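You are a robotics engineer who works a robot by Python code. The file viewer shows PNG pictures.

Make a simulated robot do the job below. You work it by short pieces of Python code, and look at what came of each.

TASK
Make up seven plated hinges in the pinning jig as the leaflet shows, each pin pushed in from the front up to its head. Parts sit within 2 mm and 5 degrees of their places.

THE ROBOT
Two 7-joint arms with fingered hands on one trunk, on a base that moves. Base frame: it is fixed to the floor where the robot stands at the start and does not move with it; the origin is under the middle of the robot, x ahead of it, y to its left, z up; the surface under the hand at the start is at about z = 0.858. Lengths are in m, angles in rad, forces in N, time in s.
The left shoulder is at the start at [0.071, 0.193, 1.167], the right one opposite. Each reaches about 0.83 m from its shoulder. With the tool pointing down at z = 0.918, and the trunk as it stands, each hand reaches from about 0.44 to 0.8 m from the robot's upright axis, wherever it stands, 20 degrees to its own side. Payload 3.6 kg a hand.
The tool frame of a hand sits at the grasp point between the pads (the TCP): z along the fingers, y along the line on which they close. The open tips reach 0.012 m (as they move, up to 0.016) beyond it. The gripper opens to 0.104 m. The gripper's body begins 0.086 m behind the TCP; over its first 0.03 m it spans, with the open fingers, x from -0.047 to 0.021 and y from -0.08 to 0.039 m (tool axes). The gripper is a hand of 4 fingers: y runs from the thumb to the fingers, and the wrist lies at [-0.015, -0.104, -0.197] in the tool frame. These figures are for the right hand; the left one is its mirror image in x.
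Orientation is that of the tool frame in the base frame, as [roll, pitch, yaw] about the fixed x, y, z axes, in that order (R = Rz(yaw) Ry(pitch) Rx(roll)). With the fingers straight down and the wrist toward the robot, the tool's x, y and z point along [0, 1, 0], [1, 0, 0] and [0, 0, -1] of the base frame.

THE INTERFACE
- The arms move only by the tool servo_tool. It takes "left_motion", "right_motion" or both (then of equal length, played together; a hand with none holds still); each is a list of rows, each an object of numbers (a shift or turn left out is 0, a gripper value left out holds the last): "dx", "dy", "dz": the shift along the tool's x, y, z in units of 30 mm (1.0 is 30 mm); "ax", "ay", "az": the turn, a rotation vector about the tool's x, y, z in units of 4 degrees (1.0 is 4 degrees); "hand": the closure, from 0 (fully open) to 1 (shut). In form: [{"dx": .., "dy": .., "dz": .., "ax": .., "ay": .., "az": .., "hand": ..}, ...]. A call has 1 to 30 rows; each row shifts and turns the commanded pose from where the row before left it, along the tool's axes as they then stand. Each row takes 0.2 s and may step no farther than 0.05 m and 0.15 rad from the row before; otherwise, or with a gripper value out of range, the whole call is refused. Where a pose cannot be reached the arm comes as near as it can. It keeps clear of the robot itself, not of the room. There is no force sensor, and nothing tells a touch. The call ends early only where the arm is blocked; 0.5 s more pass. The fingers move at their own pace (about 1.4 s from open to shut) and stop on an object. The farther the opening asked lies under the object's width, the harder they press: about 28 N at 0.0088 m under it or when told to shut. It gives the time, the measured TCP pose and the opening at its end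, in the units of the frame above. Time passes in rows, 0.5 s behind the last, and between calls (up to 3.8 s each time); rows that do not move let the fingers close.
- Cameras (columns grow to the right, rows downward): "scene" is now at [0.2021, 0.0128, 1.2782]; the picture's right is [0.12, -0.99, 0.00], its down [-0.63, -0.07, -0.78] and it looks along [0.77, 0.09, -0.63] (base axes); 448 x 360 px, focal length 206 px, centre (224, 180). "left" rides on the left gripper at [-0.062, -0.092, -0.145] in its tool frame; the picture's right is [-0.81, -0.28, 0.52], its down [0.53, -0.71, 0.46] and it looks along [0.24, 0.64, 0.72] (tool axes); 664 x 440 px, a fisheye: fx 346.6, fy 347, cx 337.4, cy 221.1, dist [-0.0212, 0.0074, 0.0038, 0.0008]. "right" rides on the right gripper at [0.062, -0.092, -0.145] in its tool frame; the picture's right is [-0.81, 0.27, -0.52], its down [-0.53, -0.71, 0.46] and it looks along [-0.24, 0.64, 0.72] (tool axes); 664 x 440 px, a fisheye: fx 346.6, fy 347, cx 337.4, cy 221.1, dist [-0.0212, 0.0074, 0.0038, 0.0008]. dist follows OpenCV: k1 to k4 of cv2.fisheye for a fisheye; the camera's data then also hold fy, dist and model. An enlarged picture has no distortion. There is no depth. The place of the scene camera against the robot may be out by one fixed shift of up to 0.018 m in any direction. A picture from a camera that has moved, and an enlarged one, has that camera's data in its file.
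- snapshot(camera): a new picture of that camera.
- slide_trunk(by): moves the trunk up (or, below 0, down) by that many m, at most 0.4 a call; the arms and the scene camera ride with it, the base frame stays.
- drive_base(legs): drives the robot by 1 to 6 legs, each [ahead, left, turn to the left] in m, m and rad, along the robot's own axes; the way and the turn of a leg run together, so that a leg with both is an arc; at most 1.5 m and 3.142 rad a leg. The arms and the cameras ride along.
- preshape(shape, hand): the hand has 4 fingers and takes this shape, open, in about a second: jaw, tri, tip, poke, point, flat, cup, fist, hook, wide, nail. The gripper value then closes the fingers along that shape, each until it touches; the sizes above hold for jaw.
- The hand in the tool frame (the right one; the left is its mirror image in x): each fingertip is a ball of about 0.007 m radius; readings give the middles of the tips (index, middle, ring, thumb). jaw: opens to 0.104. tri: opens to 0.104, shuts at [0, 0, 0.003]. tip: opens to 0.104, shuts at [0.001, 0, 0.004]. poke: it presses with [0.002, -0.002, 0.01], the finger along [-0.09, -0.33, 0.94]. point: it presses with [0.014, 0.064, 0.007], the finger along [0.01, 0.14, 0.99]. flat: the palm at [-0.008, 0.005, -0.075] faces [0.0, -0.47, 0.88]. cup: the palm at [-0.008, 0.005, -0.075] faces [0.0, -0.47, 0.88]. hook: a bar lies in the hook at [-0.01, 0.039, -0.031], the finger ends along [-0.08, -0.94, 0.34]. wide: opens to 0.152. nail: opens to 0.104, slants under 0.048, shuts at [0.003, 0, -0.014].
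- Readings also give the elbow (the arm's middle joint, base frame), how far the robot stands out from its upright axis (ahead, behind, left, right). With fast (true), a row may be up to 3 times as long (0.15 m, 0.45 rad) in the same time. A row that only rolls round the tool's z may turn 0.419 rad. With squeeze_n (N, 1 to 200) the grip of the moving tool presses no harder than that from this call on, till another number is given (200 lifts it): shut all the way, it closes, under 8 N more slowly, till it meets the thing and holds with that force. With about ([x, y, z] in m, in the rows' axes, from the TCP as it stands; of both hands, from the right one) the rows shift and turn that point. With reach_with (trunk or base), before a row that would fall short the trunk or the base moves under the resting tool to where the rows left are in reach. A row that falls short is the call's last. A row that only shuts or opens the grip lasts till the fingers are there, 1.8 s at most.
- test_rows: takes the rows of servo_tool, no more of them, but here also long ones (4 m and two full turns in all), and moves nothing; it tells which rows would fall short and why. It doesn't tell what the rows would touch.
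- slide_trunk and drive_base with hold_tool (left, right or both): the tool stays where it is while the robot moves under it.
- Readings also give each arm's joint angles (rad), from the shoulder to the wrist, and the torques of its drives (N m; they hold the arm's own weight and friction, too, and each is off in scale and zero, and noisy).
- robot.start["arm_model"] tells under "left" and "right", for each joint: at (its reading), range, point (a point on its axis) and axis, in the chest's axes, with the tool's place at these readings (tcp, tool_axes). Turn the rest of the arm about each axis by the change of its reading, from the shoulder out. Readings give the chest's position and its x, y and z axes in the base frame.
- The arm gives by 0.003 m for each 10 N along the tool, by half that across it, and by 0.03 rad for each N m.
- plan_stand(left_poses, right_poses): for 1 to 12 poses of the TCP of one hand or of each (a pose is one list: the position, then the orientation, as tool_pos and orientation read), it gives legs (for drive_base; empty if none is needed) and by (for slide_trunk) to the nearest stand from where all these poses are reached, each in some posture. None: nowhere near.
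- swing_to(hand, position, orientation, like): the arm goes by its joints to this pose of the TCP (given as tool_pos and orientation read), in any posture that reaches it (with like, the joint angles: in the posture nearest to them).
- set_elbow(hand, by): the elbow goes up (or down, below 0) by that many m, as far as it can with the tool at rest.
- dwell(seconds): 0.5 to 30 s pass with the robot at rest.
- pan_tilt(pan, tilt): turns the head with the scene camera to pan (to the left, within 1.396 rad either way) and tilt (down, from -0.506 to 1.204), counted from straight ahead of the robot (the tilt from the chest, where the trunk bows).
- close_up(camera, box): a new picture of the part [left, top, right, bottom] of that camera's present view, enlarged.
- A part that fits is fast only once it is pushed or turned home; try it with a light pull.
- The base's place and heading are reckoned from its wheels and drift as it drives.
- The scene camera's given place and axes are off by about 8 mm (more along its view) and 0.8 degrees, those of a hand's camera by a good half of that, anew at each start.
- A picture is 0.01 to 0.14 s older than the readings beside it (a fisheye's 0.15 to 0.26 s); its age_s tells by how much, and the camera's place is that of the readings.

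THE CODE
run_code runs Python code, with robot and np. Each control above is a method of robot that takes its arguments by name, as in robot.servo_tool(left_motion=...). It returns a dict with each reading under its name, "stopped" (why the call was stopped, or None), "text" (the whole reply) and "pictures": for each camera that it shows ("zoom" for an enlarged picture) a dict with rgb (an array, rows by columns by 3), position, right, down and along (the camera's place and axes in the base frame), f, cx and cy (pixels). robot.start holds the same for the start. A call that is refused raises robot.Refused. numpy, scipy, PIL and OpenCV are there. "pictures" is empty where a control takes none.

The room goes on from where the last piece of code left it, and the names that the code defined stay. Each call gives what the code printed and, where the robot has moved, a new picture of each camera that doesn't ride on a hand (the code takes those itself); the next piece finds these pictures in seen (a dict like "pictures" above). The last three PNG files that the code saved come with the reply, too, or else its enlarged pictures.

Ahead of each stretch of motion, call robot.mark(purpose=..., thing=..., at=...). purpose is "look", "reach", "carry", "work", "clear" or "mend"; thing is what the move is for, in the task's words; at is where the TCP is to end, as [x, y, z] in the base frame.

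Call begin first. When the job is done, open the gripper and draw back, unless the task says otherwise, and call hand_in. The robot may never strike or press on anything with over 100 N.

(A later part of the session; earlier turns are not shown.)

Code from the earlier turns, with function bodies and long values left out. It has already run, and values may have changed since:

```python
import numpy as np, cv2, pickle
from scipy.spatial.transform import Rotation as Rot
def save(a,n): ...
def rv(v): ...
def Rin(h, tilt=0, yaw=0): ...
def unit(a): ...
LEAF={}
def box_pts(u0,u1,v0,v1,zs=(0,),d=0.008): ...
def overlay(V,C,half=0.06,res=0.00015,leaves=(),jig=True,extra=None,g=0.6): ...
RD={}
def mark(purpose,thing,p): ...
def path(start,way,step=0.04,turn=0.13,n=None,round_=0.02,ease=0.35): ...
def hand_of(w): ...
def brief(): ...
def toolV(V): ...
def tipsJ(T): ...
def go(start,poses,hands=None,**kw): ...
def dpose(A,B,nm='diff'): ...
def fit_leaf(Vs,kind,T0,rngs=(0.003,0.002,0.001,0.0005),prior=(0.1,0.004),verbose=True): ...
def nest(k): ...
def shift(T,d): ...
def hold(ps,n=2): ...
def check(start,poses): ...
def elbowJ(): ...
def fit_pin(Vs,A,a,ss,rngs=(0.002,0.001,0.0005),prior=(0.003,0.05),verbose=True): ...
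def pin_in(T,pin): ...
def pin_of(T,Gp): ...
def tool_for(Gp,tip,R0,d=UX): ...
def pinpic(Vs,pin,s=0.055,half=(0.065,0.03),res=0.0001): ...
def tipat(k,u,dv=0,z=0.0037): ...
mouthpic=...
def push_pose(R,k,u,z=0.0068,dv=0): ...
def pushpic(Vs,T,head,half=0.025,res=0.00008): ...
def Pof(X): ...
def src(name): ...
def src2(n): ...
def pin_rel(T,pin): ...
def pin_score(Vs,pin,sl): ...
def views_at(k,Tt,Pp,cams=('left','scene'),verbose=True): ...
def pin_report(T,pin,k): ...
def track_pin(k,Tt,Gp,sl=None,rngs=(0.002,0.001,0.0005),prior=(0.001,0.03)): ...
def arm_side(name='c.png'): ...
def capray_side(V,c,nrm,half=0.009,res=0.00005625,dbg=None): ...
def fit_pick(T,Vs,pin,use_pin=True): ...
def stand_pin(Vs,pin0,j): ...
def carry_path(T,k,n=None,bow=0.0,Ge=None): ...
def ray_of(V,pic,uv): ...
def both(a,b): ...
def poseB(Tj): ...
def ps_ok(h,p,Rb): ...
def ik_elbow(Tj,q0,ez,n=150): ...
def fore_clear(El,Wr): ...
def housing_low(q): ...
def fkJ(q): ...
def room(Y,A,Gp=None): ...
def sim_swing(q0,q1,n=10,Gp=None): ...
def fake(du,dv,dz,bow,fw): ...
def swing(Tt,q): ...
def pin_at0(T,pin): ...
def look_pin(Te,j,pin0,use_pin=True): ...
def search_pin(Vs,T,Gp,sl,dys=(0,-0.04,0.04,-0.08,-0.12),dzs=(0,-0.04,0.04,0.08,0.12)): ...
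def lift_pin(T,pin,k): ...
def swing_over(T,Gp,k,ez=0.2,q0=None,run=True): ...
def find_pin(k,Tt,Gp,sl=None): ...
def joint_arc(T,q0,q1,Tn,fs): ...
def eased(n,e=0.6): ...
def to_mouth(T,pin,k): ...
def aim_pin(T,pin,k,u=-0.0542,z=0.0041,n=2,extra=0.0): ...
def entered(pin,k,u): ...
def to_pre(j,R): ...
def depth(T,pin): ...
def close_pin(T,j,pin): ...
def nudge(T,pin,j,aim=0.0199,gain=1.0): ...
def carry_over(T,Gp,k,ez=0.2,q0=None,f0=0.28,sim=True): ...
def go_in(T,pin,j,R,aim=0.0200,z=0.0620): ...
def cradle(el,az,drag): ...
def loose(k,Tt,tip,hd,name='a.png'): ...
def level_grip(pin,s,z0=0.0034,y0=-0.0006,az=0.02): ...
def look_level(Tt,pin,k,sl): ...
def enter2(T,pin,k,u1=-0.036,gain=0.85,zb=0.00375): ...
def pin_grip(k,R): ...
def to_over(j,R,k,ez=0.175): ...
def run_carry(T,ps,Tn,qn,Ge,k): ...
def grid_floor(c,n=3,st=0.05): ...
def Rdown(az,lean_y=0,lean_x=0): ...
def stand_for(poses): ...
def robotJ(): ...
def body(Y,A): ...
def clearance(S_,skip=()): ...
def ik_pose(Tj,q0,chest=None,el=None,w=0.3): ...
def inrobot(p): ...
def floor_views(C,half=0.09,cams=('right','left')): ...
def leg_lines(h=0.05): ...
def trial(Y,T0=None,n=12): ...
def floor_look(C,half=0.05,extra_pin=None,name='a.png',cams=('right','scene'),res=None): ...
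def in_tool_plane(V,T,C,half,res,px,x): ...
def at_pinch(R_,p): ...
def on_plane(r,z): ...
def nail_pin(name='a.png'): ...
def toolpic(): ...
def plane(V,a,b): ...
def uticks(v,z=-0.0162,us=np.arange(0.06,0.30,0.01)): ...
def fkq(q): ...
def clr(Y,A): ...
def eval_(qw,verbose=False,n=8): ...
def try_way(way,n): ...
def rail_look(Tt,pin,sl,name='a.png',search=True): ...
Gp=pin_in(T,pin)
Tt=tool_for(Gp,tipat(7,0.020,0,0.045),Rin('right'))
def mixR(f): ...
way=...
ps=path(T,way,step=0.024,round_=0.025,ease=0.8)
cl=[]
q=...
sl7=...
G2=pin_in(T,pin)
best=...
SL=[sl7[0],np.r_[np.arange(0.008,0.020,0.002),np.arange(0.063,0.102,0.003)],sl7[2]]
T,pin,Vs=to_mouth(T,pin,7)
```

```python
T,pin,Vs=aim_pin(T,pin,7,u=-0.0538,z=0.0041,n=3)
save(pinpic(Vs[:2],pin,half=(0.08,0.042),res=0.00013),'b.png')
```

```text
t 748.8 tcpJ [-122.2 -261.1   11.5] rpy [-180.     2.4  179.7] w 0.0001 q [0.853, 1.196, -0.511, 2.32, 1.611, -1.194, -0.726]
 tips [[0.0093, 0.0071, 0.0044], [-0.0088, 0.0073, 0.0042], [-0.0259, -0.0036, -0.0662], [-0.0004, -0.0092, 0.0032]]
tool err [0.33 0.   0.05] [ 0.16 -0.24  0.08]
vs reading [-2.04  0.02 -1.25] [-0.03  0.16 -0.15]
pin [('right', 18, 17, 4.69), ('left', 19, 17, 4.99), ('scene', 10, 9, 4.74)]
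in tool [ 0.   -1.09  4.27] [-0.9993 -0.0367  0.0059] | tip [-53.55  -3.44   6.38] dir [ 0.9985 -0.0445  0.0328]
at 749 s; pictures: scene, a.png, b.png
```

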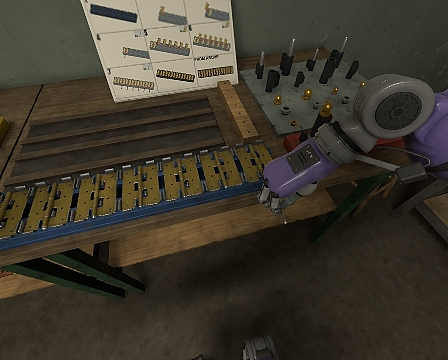

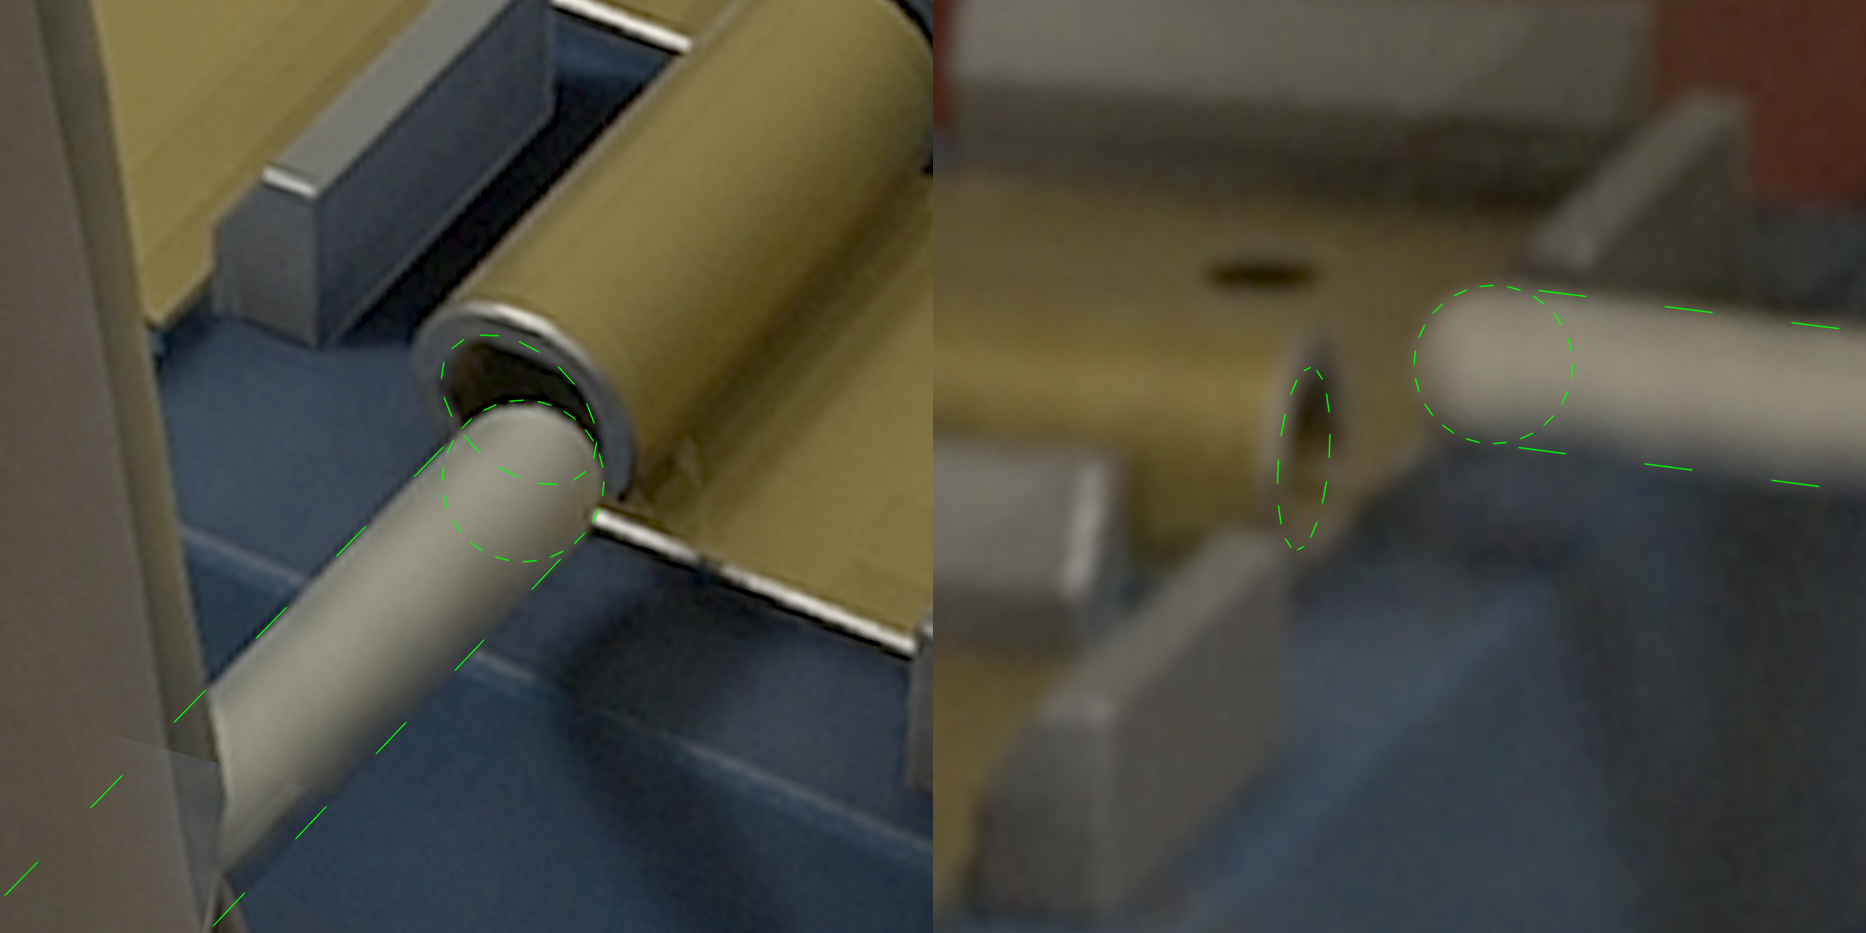

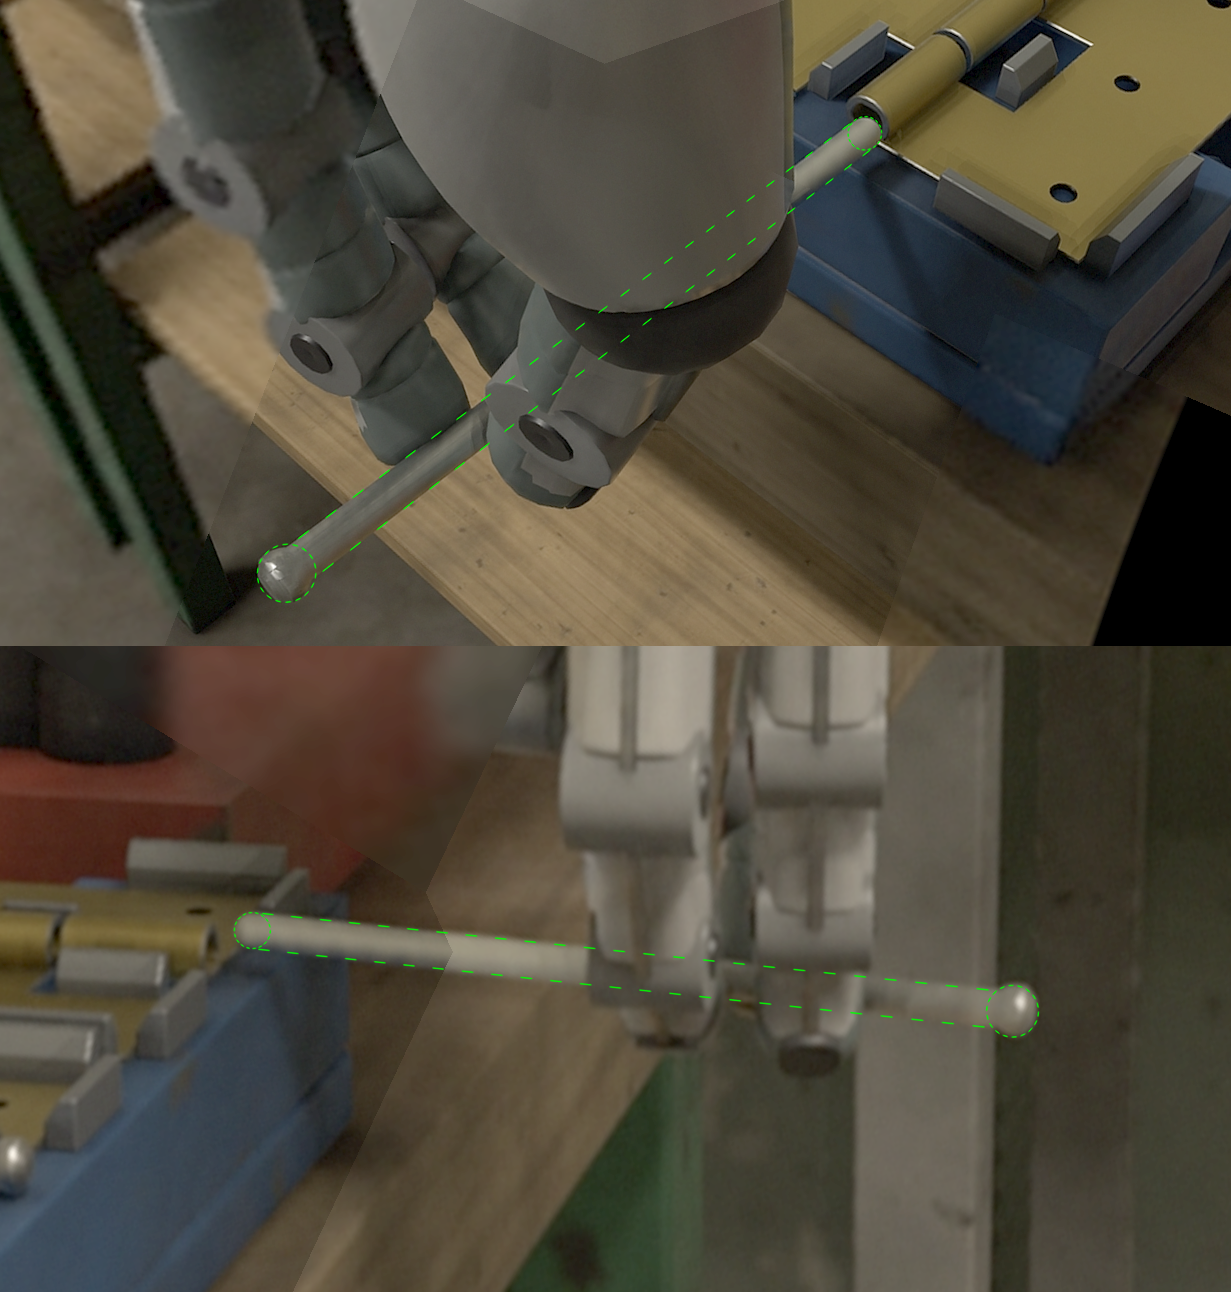

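```python
Vprev=Vs; HIST=[(748.8,pin_in(T,pin))]
Gp=pin_in(T,pin); Ta=tool_for(Gp,tipat(7,-0.0528,0,0.0039),T[0],d=unit(np.array([1,-0.010,0.008])))
dpose(Ta,T,'step')
go(T,hold(path(T,[Ta],n=2,ease=0.5),2)); brief()
T,pin,Vs=track_pin(7,Ta,Gp,rngs=(0.003,0.0015,0.0006))
save(mouthpic(Vs[:2],pin,7,res=0.00003),'a.png')
```

```text
step [ 0.71  1.   -0.73] [-0.    1.42  1.98]
t 749.7 tcpJ [-123.3 -260.6    9.2] rpy [ 179.9    1.1 -178.1] w 0.0001 q [0.885, 1.162, -0.529, 2.285, 1.641, -1.244, -0.761]
 tips [[0.009, 0.006, 0.0046], [-0.0088, 0.0073, 0.0042], [-0.0259, -0.0036, -0.0662], [-0.0004, -0.0092, 0.0032]]
tool err [ 0.72  0.1  -0.46] [ 0.09  0.1  -0.07]
vs reading [ 0.49  0.64 -0.12] [-0.05  0.35 -0.42]
pin [('right', 18, 17, 4.71), ('left', 19, 17, 5.04), ('scene', 10, 10, 4.69)]
in tool [ 0.   -1.3   4.21] [-0.9997 -0.0109  0.0217] | tip [-52.1    1.63   2.27] dir [ 0.9998  0.0145 -0.0094]
at 750 s; pictures: scene, a.png
```

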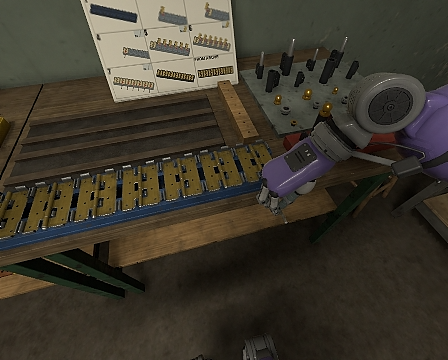

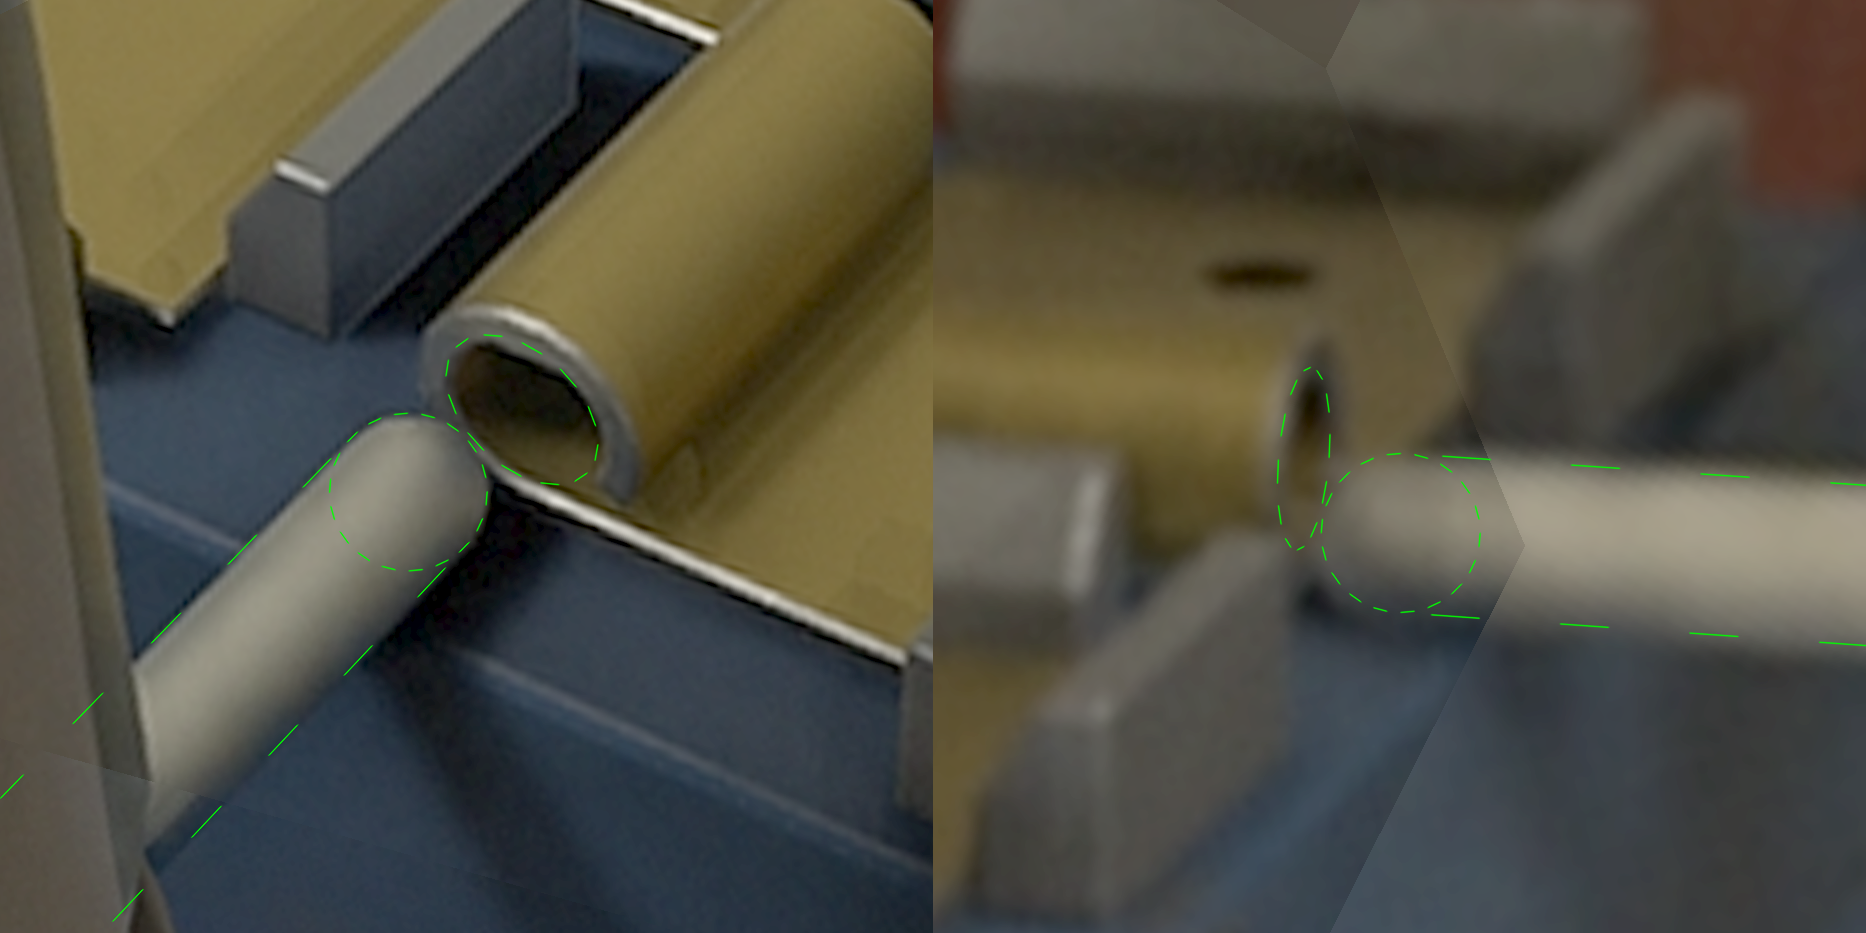

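```python
src('src2') if False else None
import inspect,re,glob,linecache
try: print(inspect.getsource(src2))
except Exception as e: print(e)
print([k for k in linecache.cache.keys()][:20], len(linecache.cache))
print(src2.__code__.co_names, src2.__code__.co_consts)
```

```text
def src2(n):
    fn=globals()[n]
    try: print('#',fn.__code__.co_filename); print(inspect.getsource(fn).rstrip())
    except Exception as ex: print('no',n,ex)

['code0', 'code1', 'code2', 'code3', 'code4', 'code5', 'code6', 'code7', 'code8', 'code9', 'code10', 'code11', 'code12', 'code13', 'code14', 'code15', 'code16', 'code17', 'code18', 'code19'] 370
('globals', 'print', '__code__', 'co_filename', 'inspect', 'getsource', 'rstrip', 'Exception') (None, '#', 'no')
at 750 s; pictures: none, as the robot has not moved
```

```python
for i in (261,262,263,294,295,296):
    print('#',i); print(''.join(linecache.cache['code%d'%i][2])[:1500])
a=Vprev[0]; b=Vs[0]
def toolview(V,T_,c,half,res): return overlay(V,T_[0]@np.array(c)+T_[1],half,res,jig=False)
Tprev=toolV(a)
save(np.hstack([toolview(a,Tprev,[0,0,0],(0.03,0.03),0.00007),toolview(b,T,[0,0,0],(0.03,0.03),0.00007)]),'a.png')
```

```text
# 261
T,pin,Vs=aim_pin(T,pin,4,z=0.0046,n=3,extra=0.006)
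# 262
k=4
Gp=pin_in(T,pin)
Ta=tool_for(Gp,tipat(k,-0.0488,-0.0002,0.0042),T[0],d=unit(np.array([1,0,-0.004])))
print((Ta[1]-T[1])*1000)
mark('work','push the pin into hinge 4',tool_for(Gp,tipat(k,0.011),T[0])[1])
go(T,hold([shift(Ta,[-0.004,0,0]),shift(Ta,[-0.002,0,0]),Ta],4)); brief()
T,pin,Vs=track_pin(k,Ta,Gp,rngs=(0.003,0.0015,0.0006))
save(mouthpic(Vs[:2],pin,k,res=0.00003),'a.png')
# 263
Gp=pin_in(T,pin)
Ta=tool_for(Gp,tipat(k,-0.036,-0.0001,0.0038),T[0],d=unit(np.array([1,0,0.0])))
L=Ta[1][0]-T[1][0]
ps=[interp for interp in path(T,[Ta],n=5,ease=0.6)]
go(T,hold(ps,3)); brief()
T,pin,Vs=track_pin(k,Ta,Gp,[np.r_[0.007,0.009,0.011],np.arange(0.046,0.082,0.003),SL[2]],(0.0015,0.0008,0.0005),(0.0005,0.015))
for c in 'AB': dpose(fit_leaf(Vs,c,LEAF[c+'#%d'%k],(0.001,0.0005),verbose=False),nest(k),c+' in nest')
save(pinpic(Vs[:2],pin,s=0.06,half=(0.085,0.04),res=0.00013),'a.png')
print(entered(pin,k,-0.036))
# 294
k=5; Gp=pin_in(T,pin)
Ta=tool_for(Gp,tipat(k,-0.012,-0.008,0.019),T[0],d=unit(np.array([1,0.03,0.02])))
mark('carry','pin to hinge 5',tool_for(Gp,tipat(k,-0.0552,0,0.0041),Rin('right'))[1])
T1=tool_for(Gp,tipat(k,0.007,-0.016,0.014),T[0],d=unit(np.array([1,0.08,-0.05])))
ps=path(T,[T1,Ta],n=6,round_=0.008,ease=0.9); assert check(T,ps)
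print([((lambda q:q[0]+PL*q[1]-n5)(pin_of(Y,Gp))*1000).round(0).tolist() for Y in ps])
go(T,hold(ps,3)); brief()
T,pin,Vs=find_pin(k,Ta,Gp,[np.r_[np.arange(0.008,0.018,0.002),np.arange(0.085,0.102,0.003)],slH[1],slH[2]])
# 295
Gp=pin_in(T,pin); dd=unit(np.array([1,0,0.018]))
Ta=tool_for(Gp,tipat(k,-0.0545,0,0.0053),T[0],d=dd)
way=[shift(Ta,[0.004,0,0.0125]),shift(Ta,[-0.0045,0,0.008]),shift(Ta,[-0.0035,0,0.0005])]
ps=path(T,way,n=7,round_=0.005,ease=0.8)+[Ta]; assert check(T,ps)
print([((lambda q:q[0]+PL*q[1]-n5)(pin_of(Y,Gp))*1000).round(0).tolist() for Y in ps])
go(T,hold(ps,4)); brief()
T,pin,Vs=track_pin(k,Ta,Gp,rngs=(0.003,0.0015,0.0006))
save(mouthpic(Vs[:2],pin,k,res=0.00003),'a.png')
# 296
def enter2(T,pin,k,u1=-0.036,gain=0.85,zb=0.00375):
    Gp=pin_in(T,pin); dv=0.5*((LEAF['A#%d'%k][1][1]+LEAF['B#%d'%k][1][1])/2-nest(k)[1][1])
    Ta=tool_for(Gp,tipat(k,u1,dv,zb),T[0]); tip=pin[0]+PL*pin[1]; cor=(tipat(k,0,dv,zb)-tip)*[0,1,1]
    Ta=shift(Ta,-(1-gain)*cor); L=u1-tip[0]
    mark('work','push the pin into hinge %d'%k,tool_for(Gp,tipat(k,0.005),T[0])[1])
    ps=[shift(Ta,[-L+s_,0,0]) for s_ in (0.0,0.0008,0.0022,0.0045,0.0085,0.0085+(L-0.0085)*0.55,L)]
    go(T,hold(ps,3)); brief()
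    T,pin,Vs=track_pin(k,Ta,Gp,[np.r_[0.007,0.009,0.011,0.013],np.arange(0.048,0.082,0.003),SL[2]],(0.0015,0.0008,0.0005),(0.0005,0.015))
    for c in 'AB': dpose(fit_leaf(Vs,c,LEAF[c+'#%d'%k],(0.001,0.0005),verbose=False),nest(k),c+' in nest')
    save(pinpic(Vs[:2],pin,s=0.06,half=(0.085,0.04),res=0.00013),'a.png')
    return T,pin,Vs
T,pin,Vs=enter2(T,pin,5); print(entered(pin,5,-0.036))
at 750 s; pictures: a.png
```

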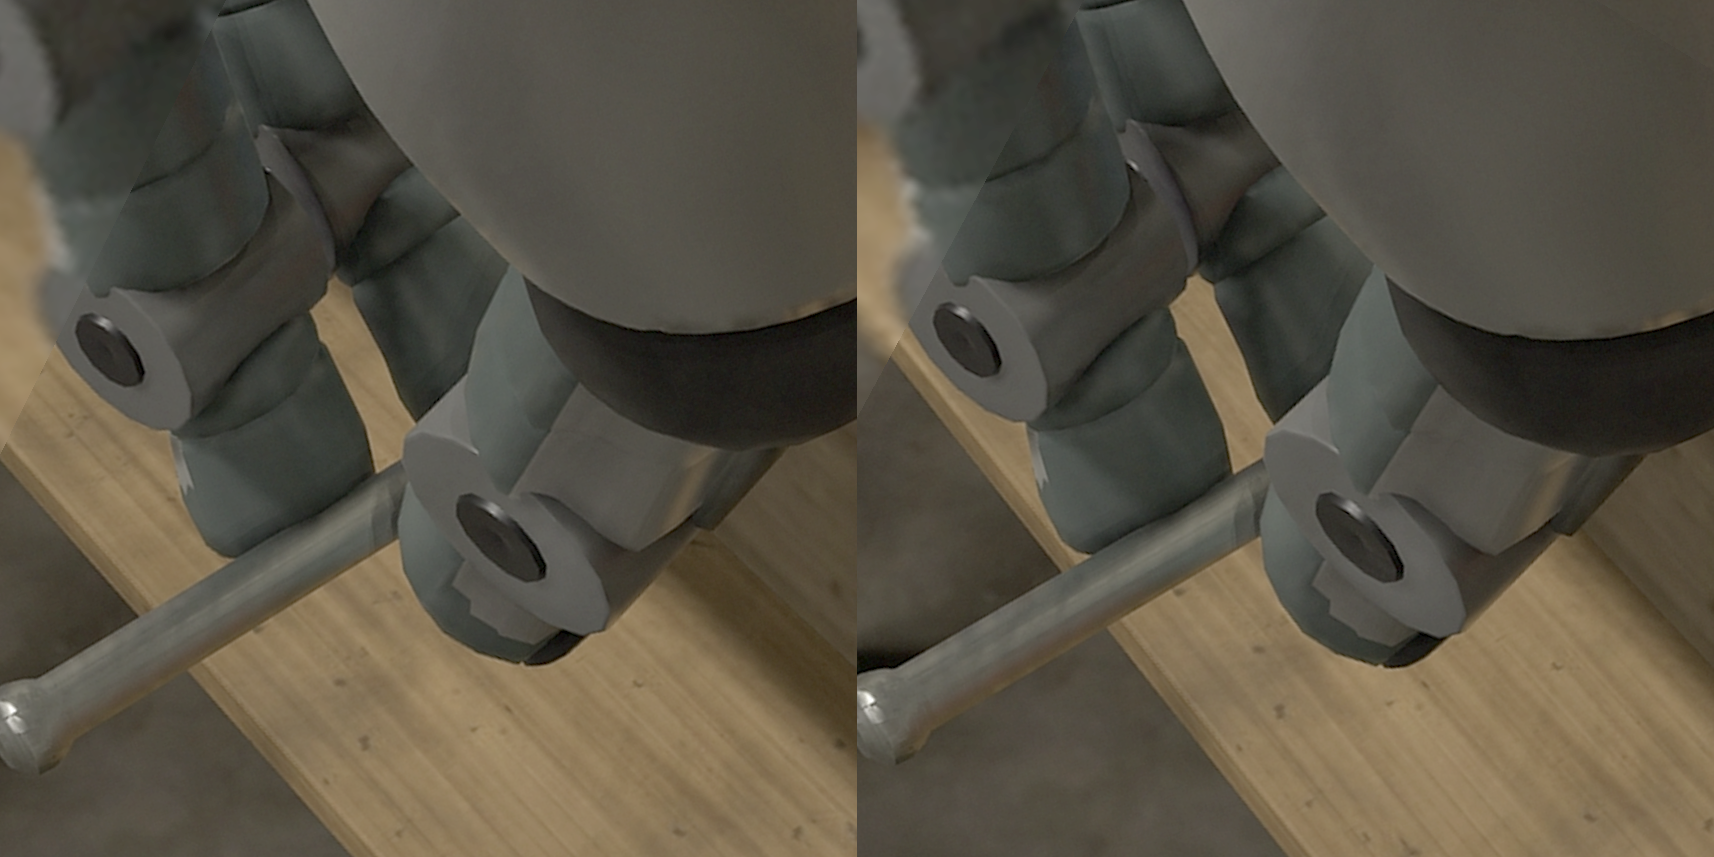

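```python
k=7
Gp=pin_in(T,pin); piv=Gp[0]+0.0364*Gp[1]; a=unit(np.array([-1,-0.015,0.021])); Gm=(piv-0.0364*a,a)
Ta=tool_for(Gm,tipat(k,-0.0490,0.0,0.0040),T[0],d=unit(np.array([1,0.002,-0.004])))
dpose(Ta,T,'step'); print((Ta[1]-T[1])*1000)
mark('work','push the pin into hinge 7',tool_for(Gp,tipat(k,-0.009),T[0])[1])
go(T,hold([shift(Ta,[-0.0029,0,0]),shift(Ta,[-0.0016,0,0]),Ta],3)); brief()
T,pin,Vs=track_pin(k,Ta,Gp,rngs=(0.003,0.0015,0.0006)); pin_rel(T,pin)
save(mouthpic(Vs[:2],pin,k,res=0.00003),'a.png')
```

```text
step [ 3.08 -0.74  1.35] [-0.   -0.27 -0.48]
[ 3.0763 -0.7412  1.3474]
t 751.0 tcpJ [-120.1 -261.5   11.7] rpy [-180.     1.  -178.8] w 0.0001 q [0.892, 1.161, -0.525, 2.278, 1.642, -1.248, -0.754]
 tips [[0.009, 0.006, 0.0046], [-0.0088, 0.0073, 0.0042], [-0.0259, -0.0036, -0.0662], [-0.0004, -0.0092, 0.0032]]
tool err [-0.97 -0.28  0.44] [0.02 0.19 0.15]
vs reading [-0.6   0.51 -0.84] [ 0.09  0.22 -0.12]
pin [('right', 18, 17, 4.76), ('left', 19, 19, 5.04), ('scene', 11, 8, 4.69)]
in tool [ 0.   -1.26  4.26] [-0.9996 -0.0098  0.028 ] | tip [-49.99   0.32   3.66] dir [ 0.9998  0.0098 -0.0144]
pin in tool at x=0 [ 0.   -1.26  4.26] [-1.    -0.01   0.028] head x 36.4
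at 751 s; pictures: scene, a.png
```

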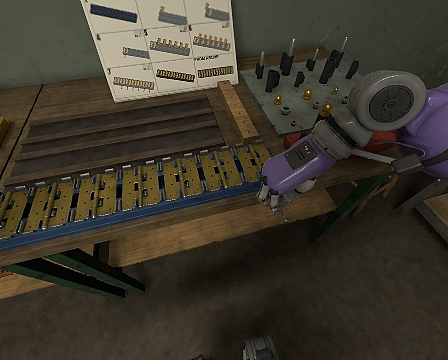

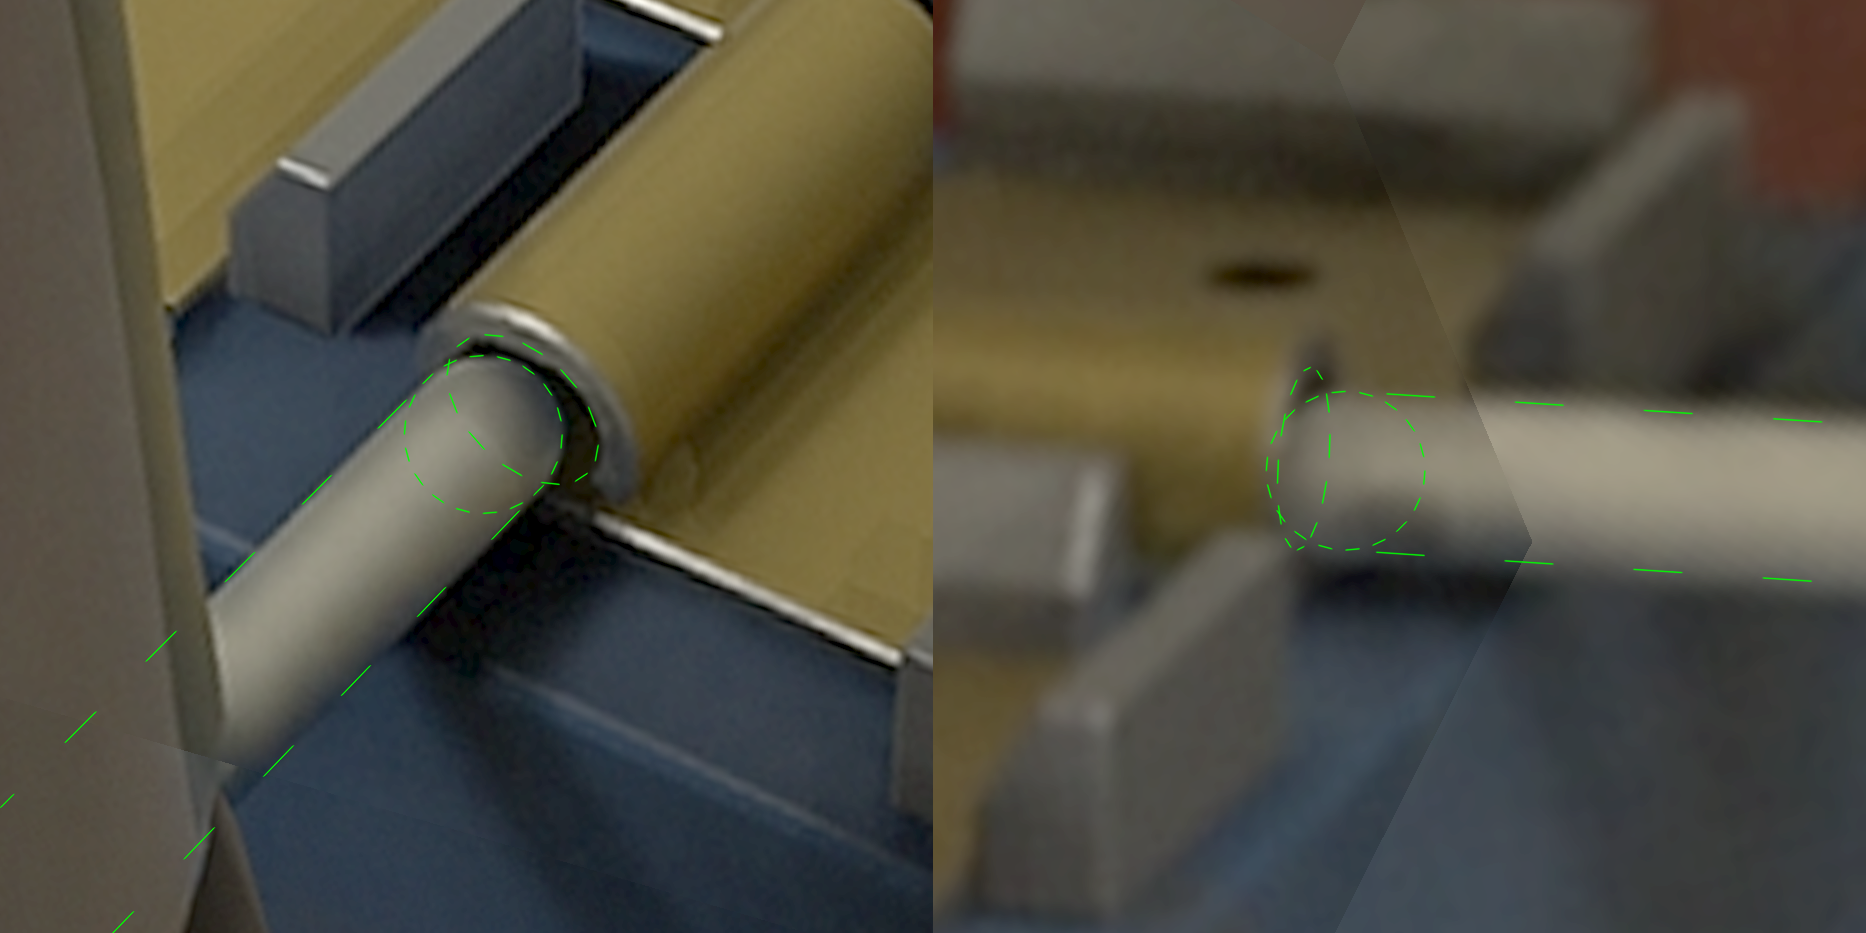

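```python
Gp=pin_in(T,pin)
Ta=tool_for(Gp,tipat(k,-0.036,0.0,0.0038),T[0],d=unit(np.array([1,0.002,-0.002]))); dpose(Ta,T,'step')
go(T,hold(path(T,[Ta],n=5,ease=0.4),3)); brief()
slI=[np.arange(0.008,0.034,0.002),np.r_[np.arange(0.008,0.020,0.002),np.arange(0.058,0.086,0.003)],np.arange(0.008,0.030,0.002)]
T,pin,Vs=track_pin(k,Ta,Gp,slI,(0.0015,0.0008,0.0005),(0.0005,0.015))
for c in 'AB': dpose(fit_leaf(Vs,c,LEAF[c+'#%d'%k],(0.001,0.0005),verbose=False),nest(k),c+' in nest')
save(pinpic(Vs[:2],pin,s=0.06,half=(0.085,0.04),res=0.00013),'a.png')
print(entered(pin,k,-0.036))
```

```text
step [13.94  0.24 -0.74] [ 0.   -0.71 -0.45]
t 752.7 tcpJ [-105.7 -259.6   10.6] rpy [-179.6    1.8 -179.3] w 0.0001 q [0.923, 1.124, -0.538, 2.241, 1.618, -1.269, -0.757]
 tips [[0.0087, 0.0072, 0.0037], [-0.0088, 0.0073, 0.0042], [-0.0259, -0.0036, -0.0662], [-0.0004, -0.0092, 0.0032]]
tool err [ 0.4  -0.15 -0.11] [-0.15 -0.18  0.15]
vs reading [-0.67 -1.36 -0.59] [0.27 0.14 0.1 ]
pin [('right', 13, 13, 4.74), ('left', 16, 16, 5.07), ('scene', 10, 2, 4.69)]
in tool [ 0.   -1.04  4.82] [-0.9994 -0.0169  0.0287] | tip [-35.58  -0.26   3.31] dir [ 1.     -0.0024  0.0005]
A in nest [ 0.21 -0.02 -0.29] [ 0.22  0.03 -0.19]
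B in nest [ 0.31 -0.3  -0.15] [-0.27  0.07  0.03]
True
at 753 s; pictures: scene, a.png
```

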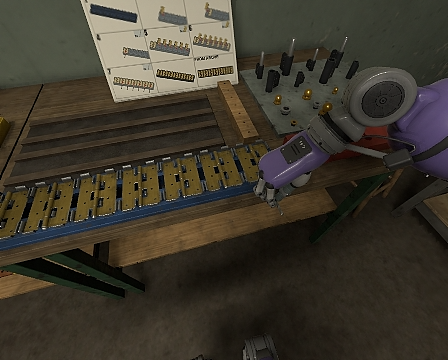

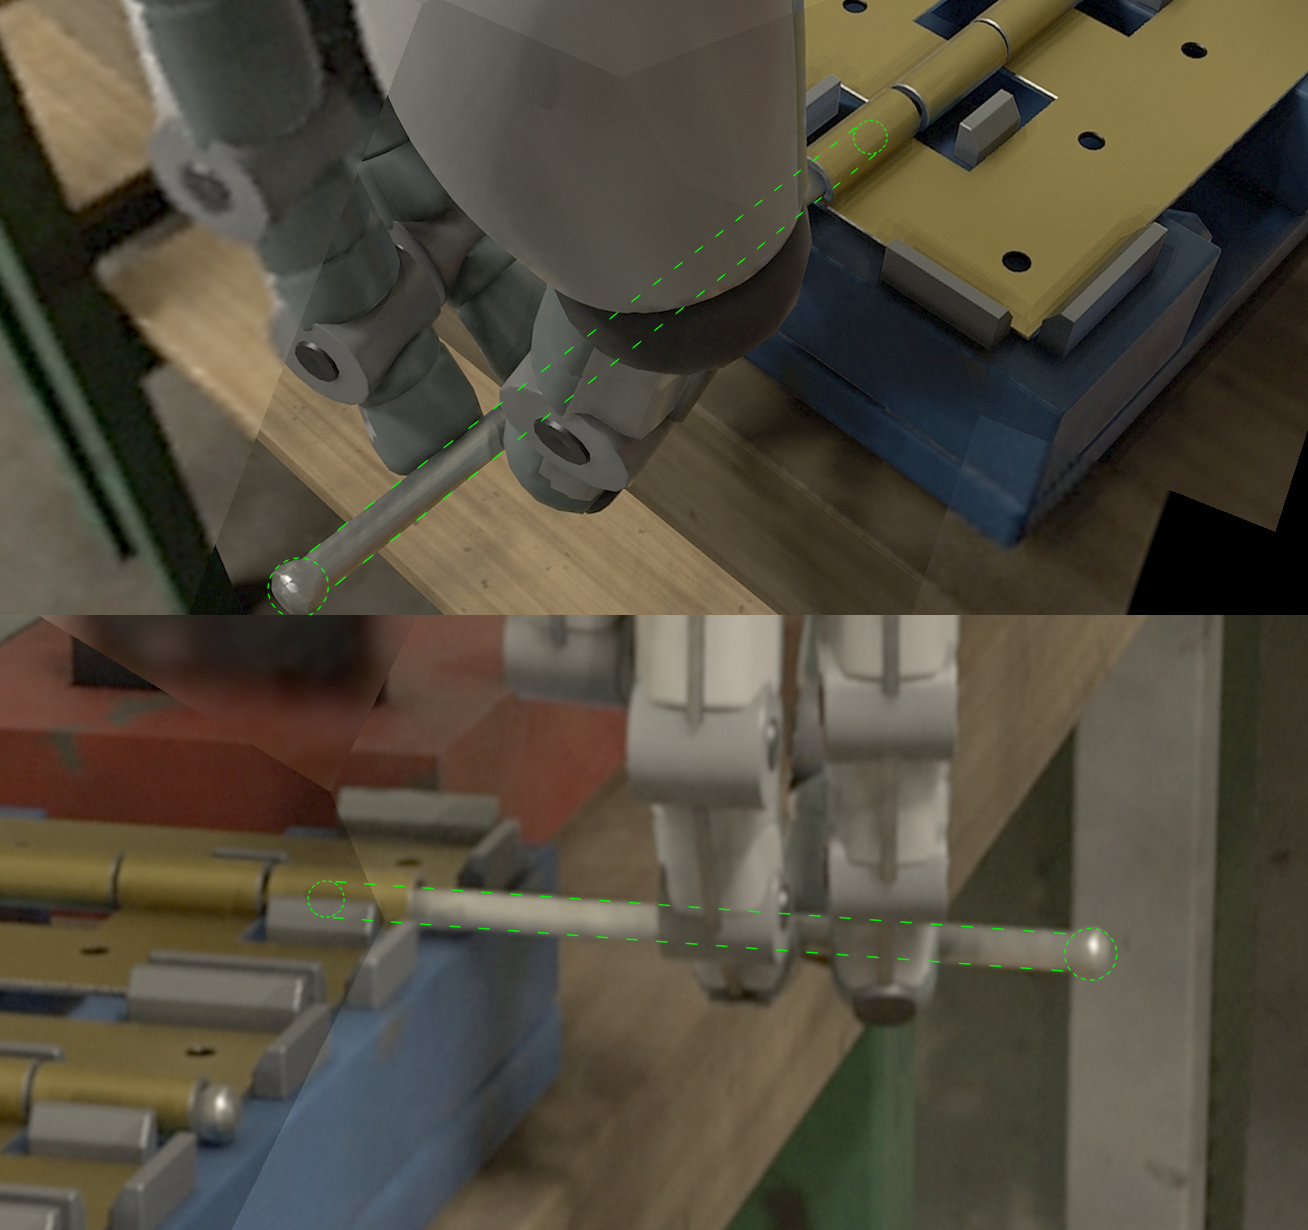

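```python
Gp=pin_in(T,pin); mid=pin[0]+0.06*pin[1]; cor=(tipat(k,0,-0.0001,0.00375)-mid)*[0,1,1]*0.8; print(cor*1000)
Ta=shift(T,cor+[-0.0775-T[1][0],0,0]); ps=path(T,[Ta],n=7,ease=0.5); ps=[(R_,np.r_[p[0],Ta[1][1:]]) for R_,p in ps]
go(T,hold(ps,3)); brief()
slF=[np.arange(0.008,0.034,0.002),np.r_[np.arange(0.008,0.020,0.002),np.arange(0.056,0.061,0.002)],np.arange(0.008,0.030,0.002)]
T,pin,Vs=track_pin(k,Ta,Gp,slF,(0.0015,0.0008),(0.0005,0.008))
for c in 'AB': dpose(fit_leaf(Vs,c,LEAF[c+'#%d'%k],(0.001,0.0005),verbose=False),nest(k),c+' in nest')
save(pinpic(Vs,pin,s=0.05,half=(0.08,0.04),res=0.00013),'a.png'); print(pin,T[1])
```

```text
[0.     0.0351 0.3733]
t 754.8 tcpJ [ -77.7 -260.6   10.8] rpy [-179.7    1.8 -179.4] w 0.0001 q [1.004, 1.047, -0.564, 2.136, 1.614, -1.333, -0.787]
 tips [[0.0085, 0.0056, 0.0037], [-0.0088, 0.0073, 0.0042], [-0.0259, -0.0036, -0.0662], [-0.0004, -0.0092, 0.0032]]
tool err [-0.52 -0.06  0.57] [ 0.11 -0.15 -0.11]
vs reading [-0.37 -0.31  0.14] [ 0.27 -0.02  0.11]
pin [('right', 13, 11, 4.74), ('left', 9, 0, 4.69), ('scene', 11, 11, 4.79)]
in tool [ 0.   -1.03  4.51] [-0.9993 -0.0107  0.0372] | tip [-7.28  0.05  4.14] dir [ 1.      0.0019 -0.0055]
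A in nest [ 0.33 -0.01 -0.28] [ 0.33  0.03 -0.17]
B in nest [ 0.32 -0.28 -0.25] [-0.18 -0.04  0.03]
(array([-0.1143, -0.2618,  0.0047]), array([ 1.    ,  0.0019, -0.0055])) [-0.078  -0.2607  0.009 ]
at 755 s; pictures: scene, a.png
```

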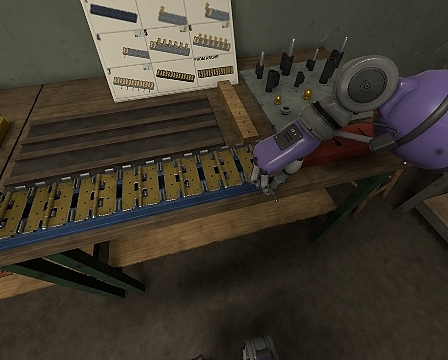

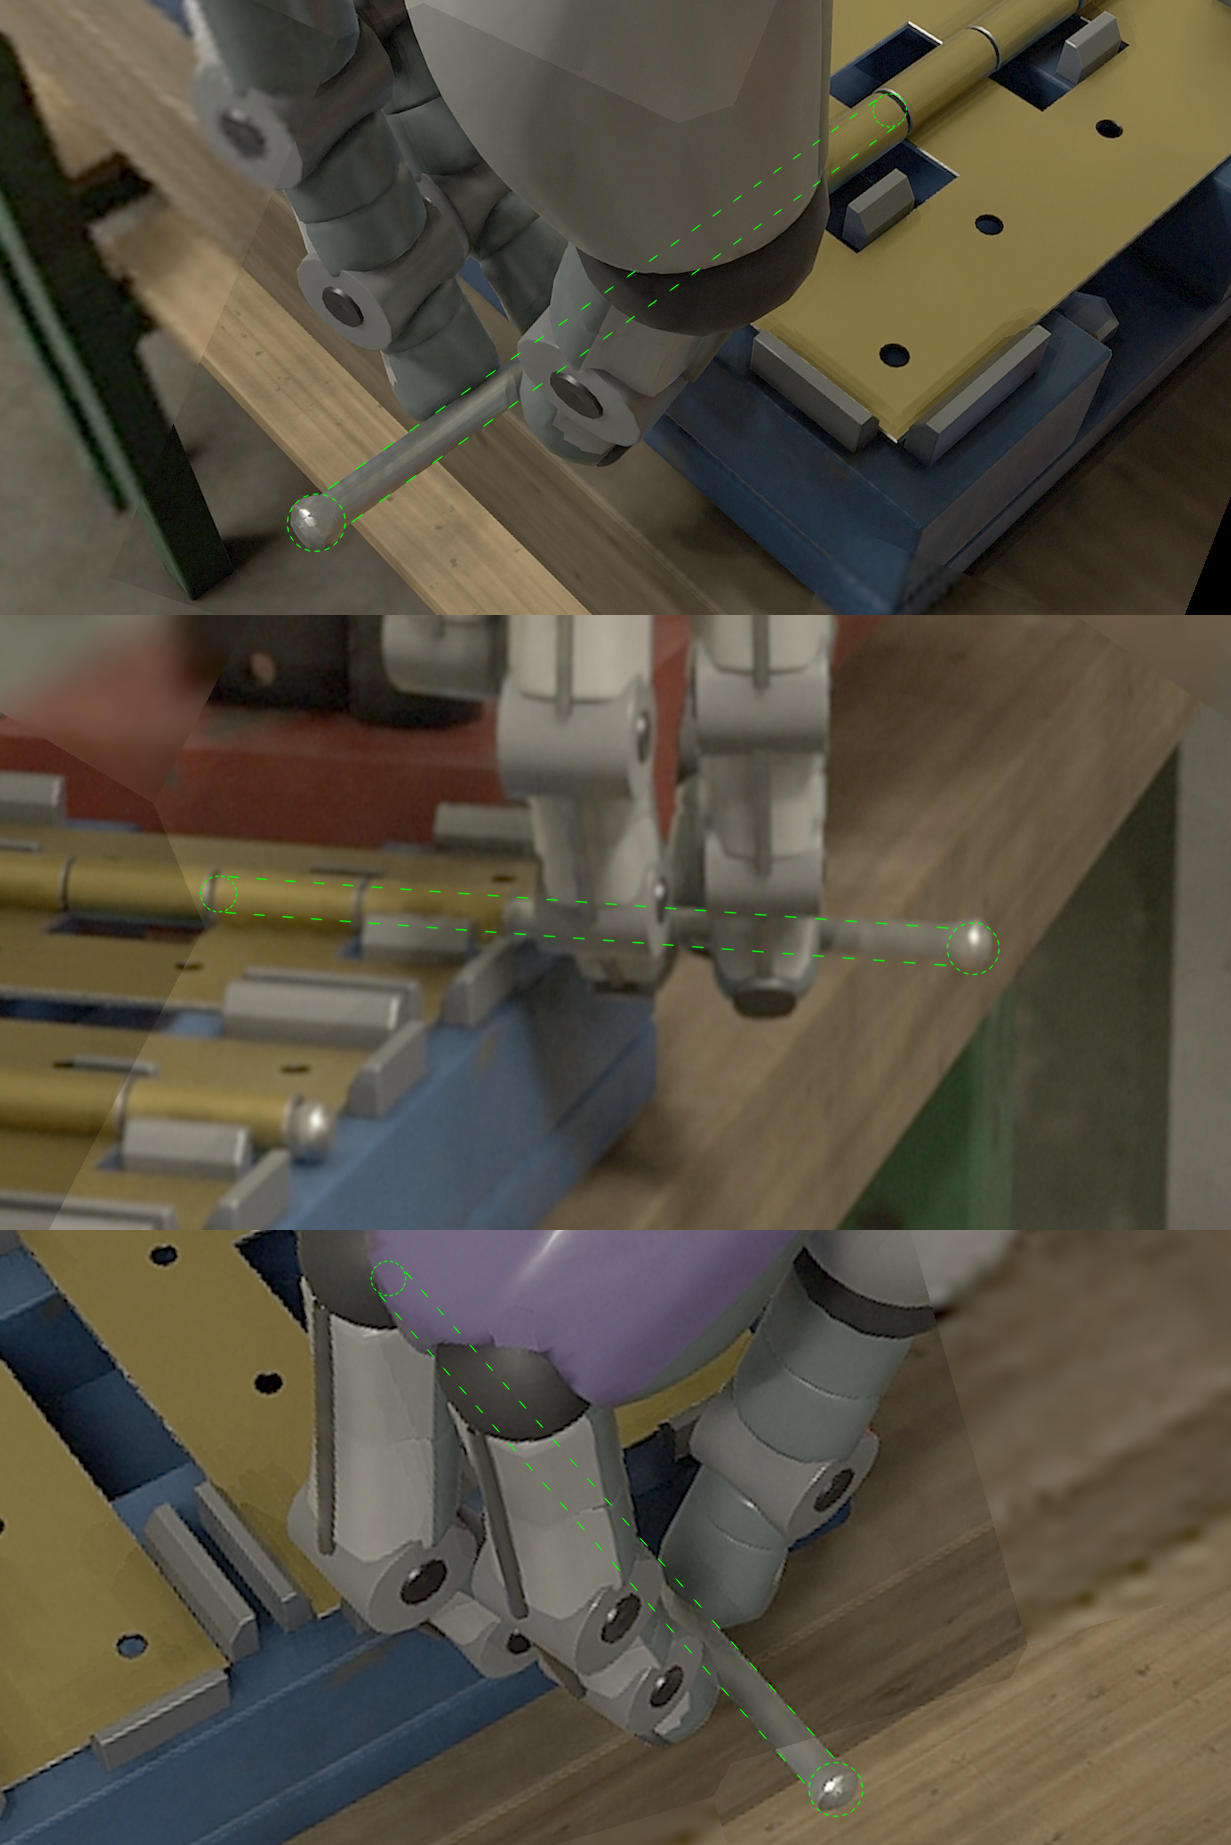

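```python
head=pin[0].copy(); head[1:]=tipat(k,0)[1:]
Tp=push_pose(T[0],k,head[0]-0.012,z=0.0063,dv=-0.0005); Tb=(T[0],np.r_[Tp[1][0],T[1][1:]])
ps=path(T,[Tb],n=4,ease=0.9)+hold(path(Tb,[Tp],n=2),3); print((Tp[1]*1000).round(1)); assert check(T,ps)
mark('work','push the pin of hinge 7 in up to its head',push_pose(T[0],k,-0.061)[1])
go(T,[T],[hand_of(0.018)],squeeze_n=200)
go(T,ps,[None]*4+[1.0]*5,squeeze_n=8); brief()
T,Vs=views_at(k,Tp,box_pts(-0.03,0.07,-0.016,0.016,(0,))+head,verbose=False)
print('tips',((tipsJ(T)[[0,1,3]]-nest(k)[1])*1000).round(1).tolist(),'head',((head-nest(k)[1])*1000).round(1))
save(pushpic(Vs,T,head),'a.png')
```

```text
[-134.9 -265.6    9.4]
t 758.6 tcpJ [-134.  -265.4   11.5] rpy [-179.7    1.8 -179.4] w 0.0 q [0.82, 1.232, -0.49, 2.339, 1.642, -1.183, -0.752]
 tips [[0.0085, 0.0017, 0.0044], [-0.0078, 0.0043, 0.0036], [-0.025, -0.0074, -0.059], [-0.0001, -0.0033, 0.0032]]
tool err [ 0.21 -0.33  0.04] [-0.05  0.16 -0.  ]
vs reading [-0.78 -0.87 -0.1 ] [0.21 0.14 0.11]
tips [[-143.1, -2.8, 4.8], [-126.9, 0.1, 6.1], [-134.5, -7.6, 6.3]] head [-114.3    0.     3.7]
at 759 s; pictures: scene, a.png
```

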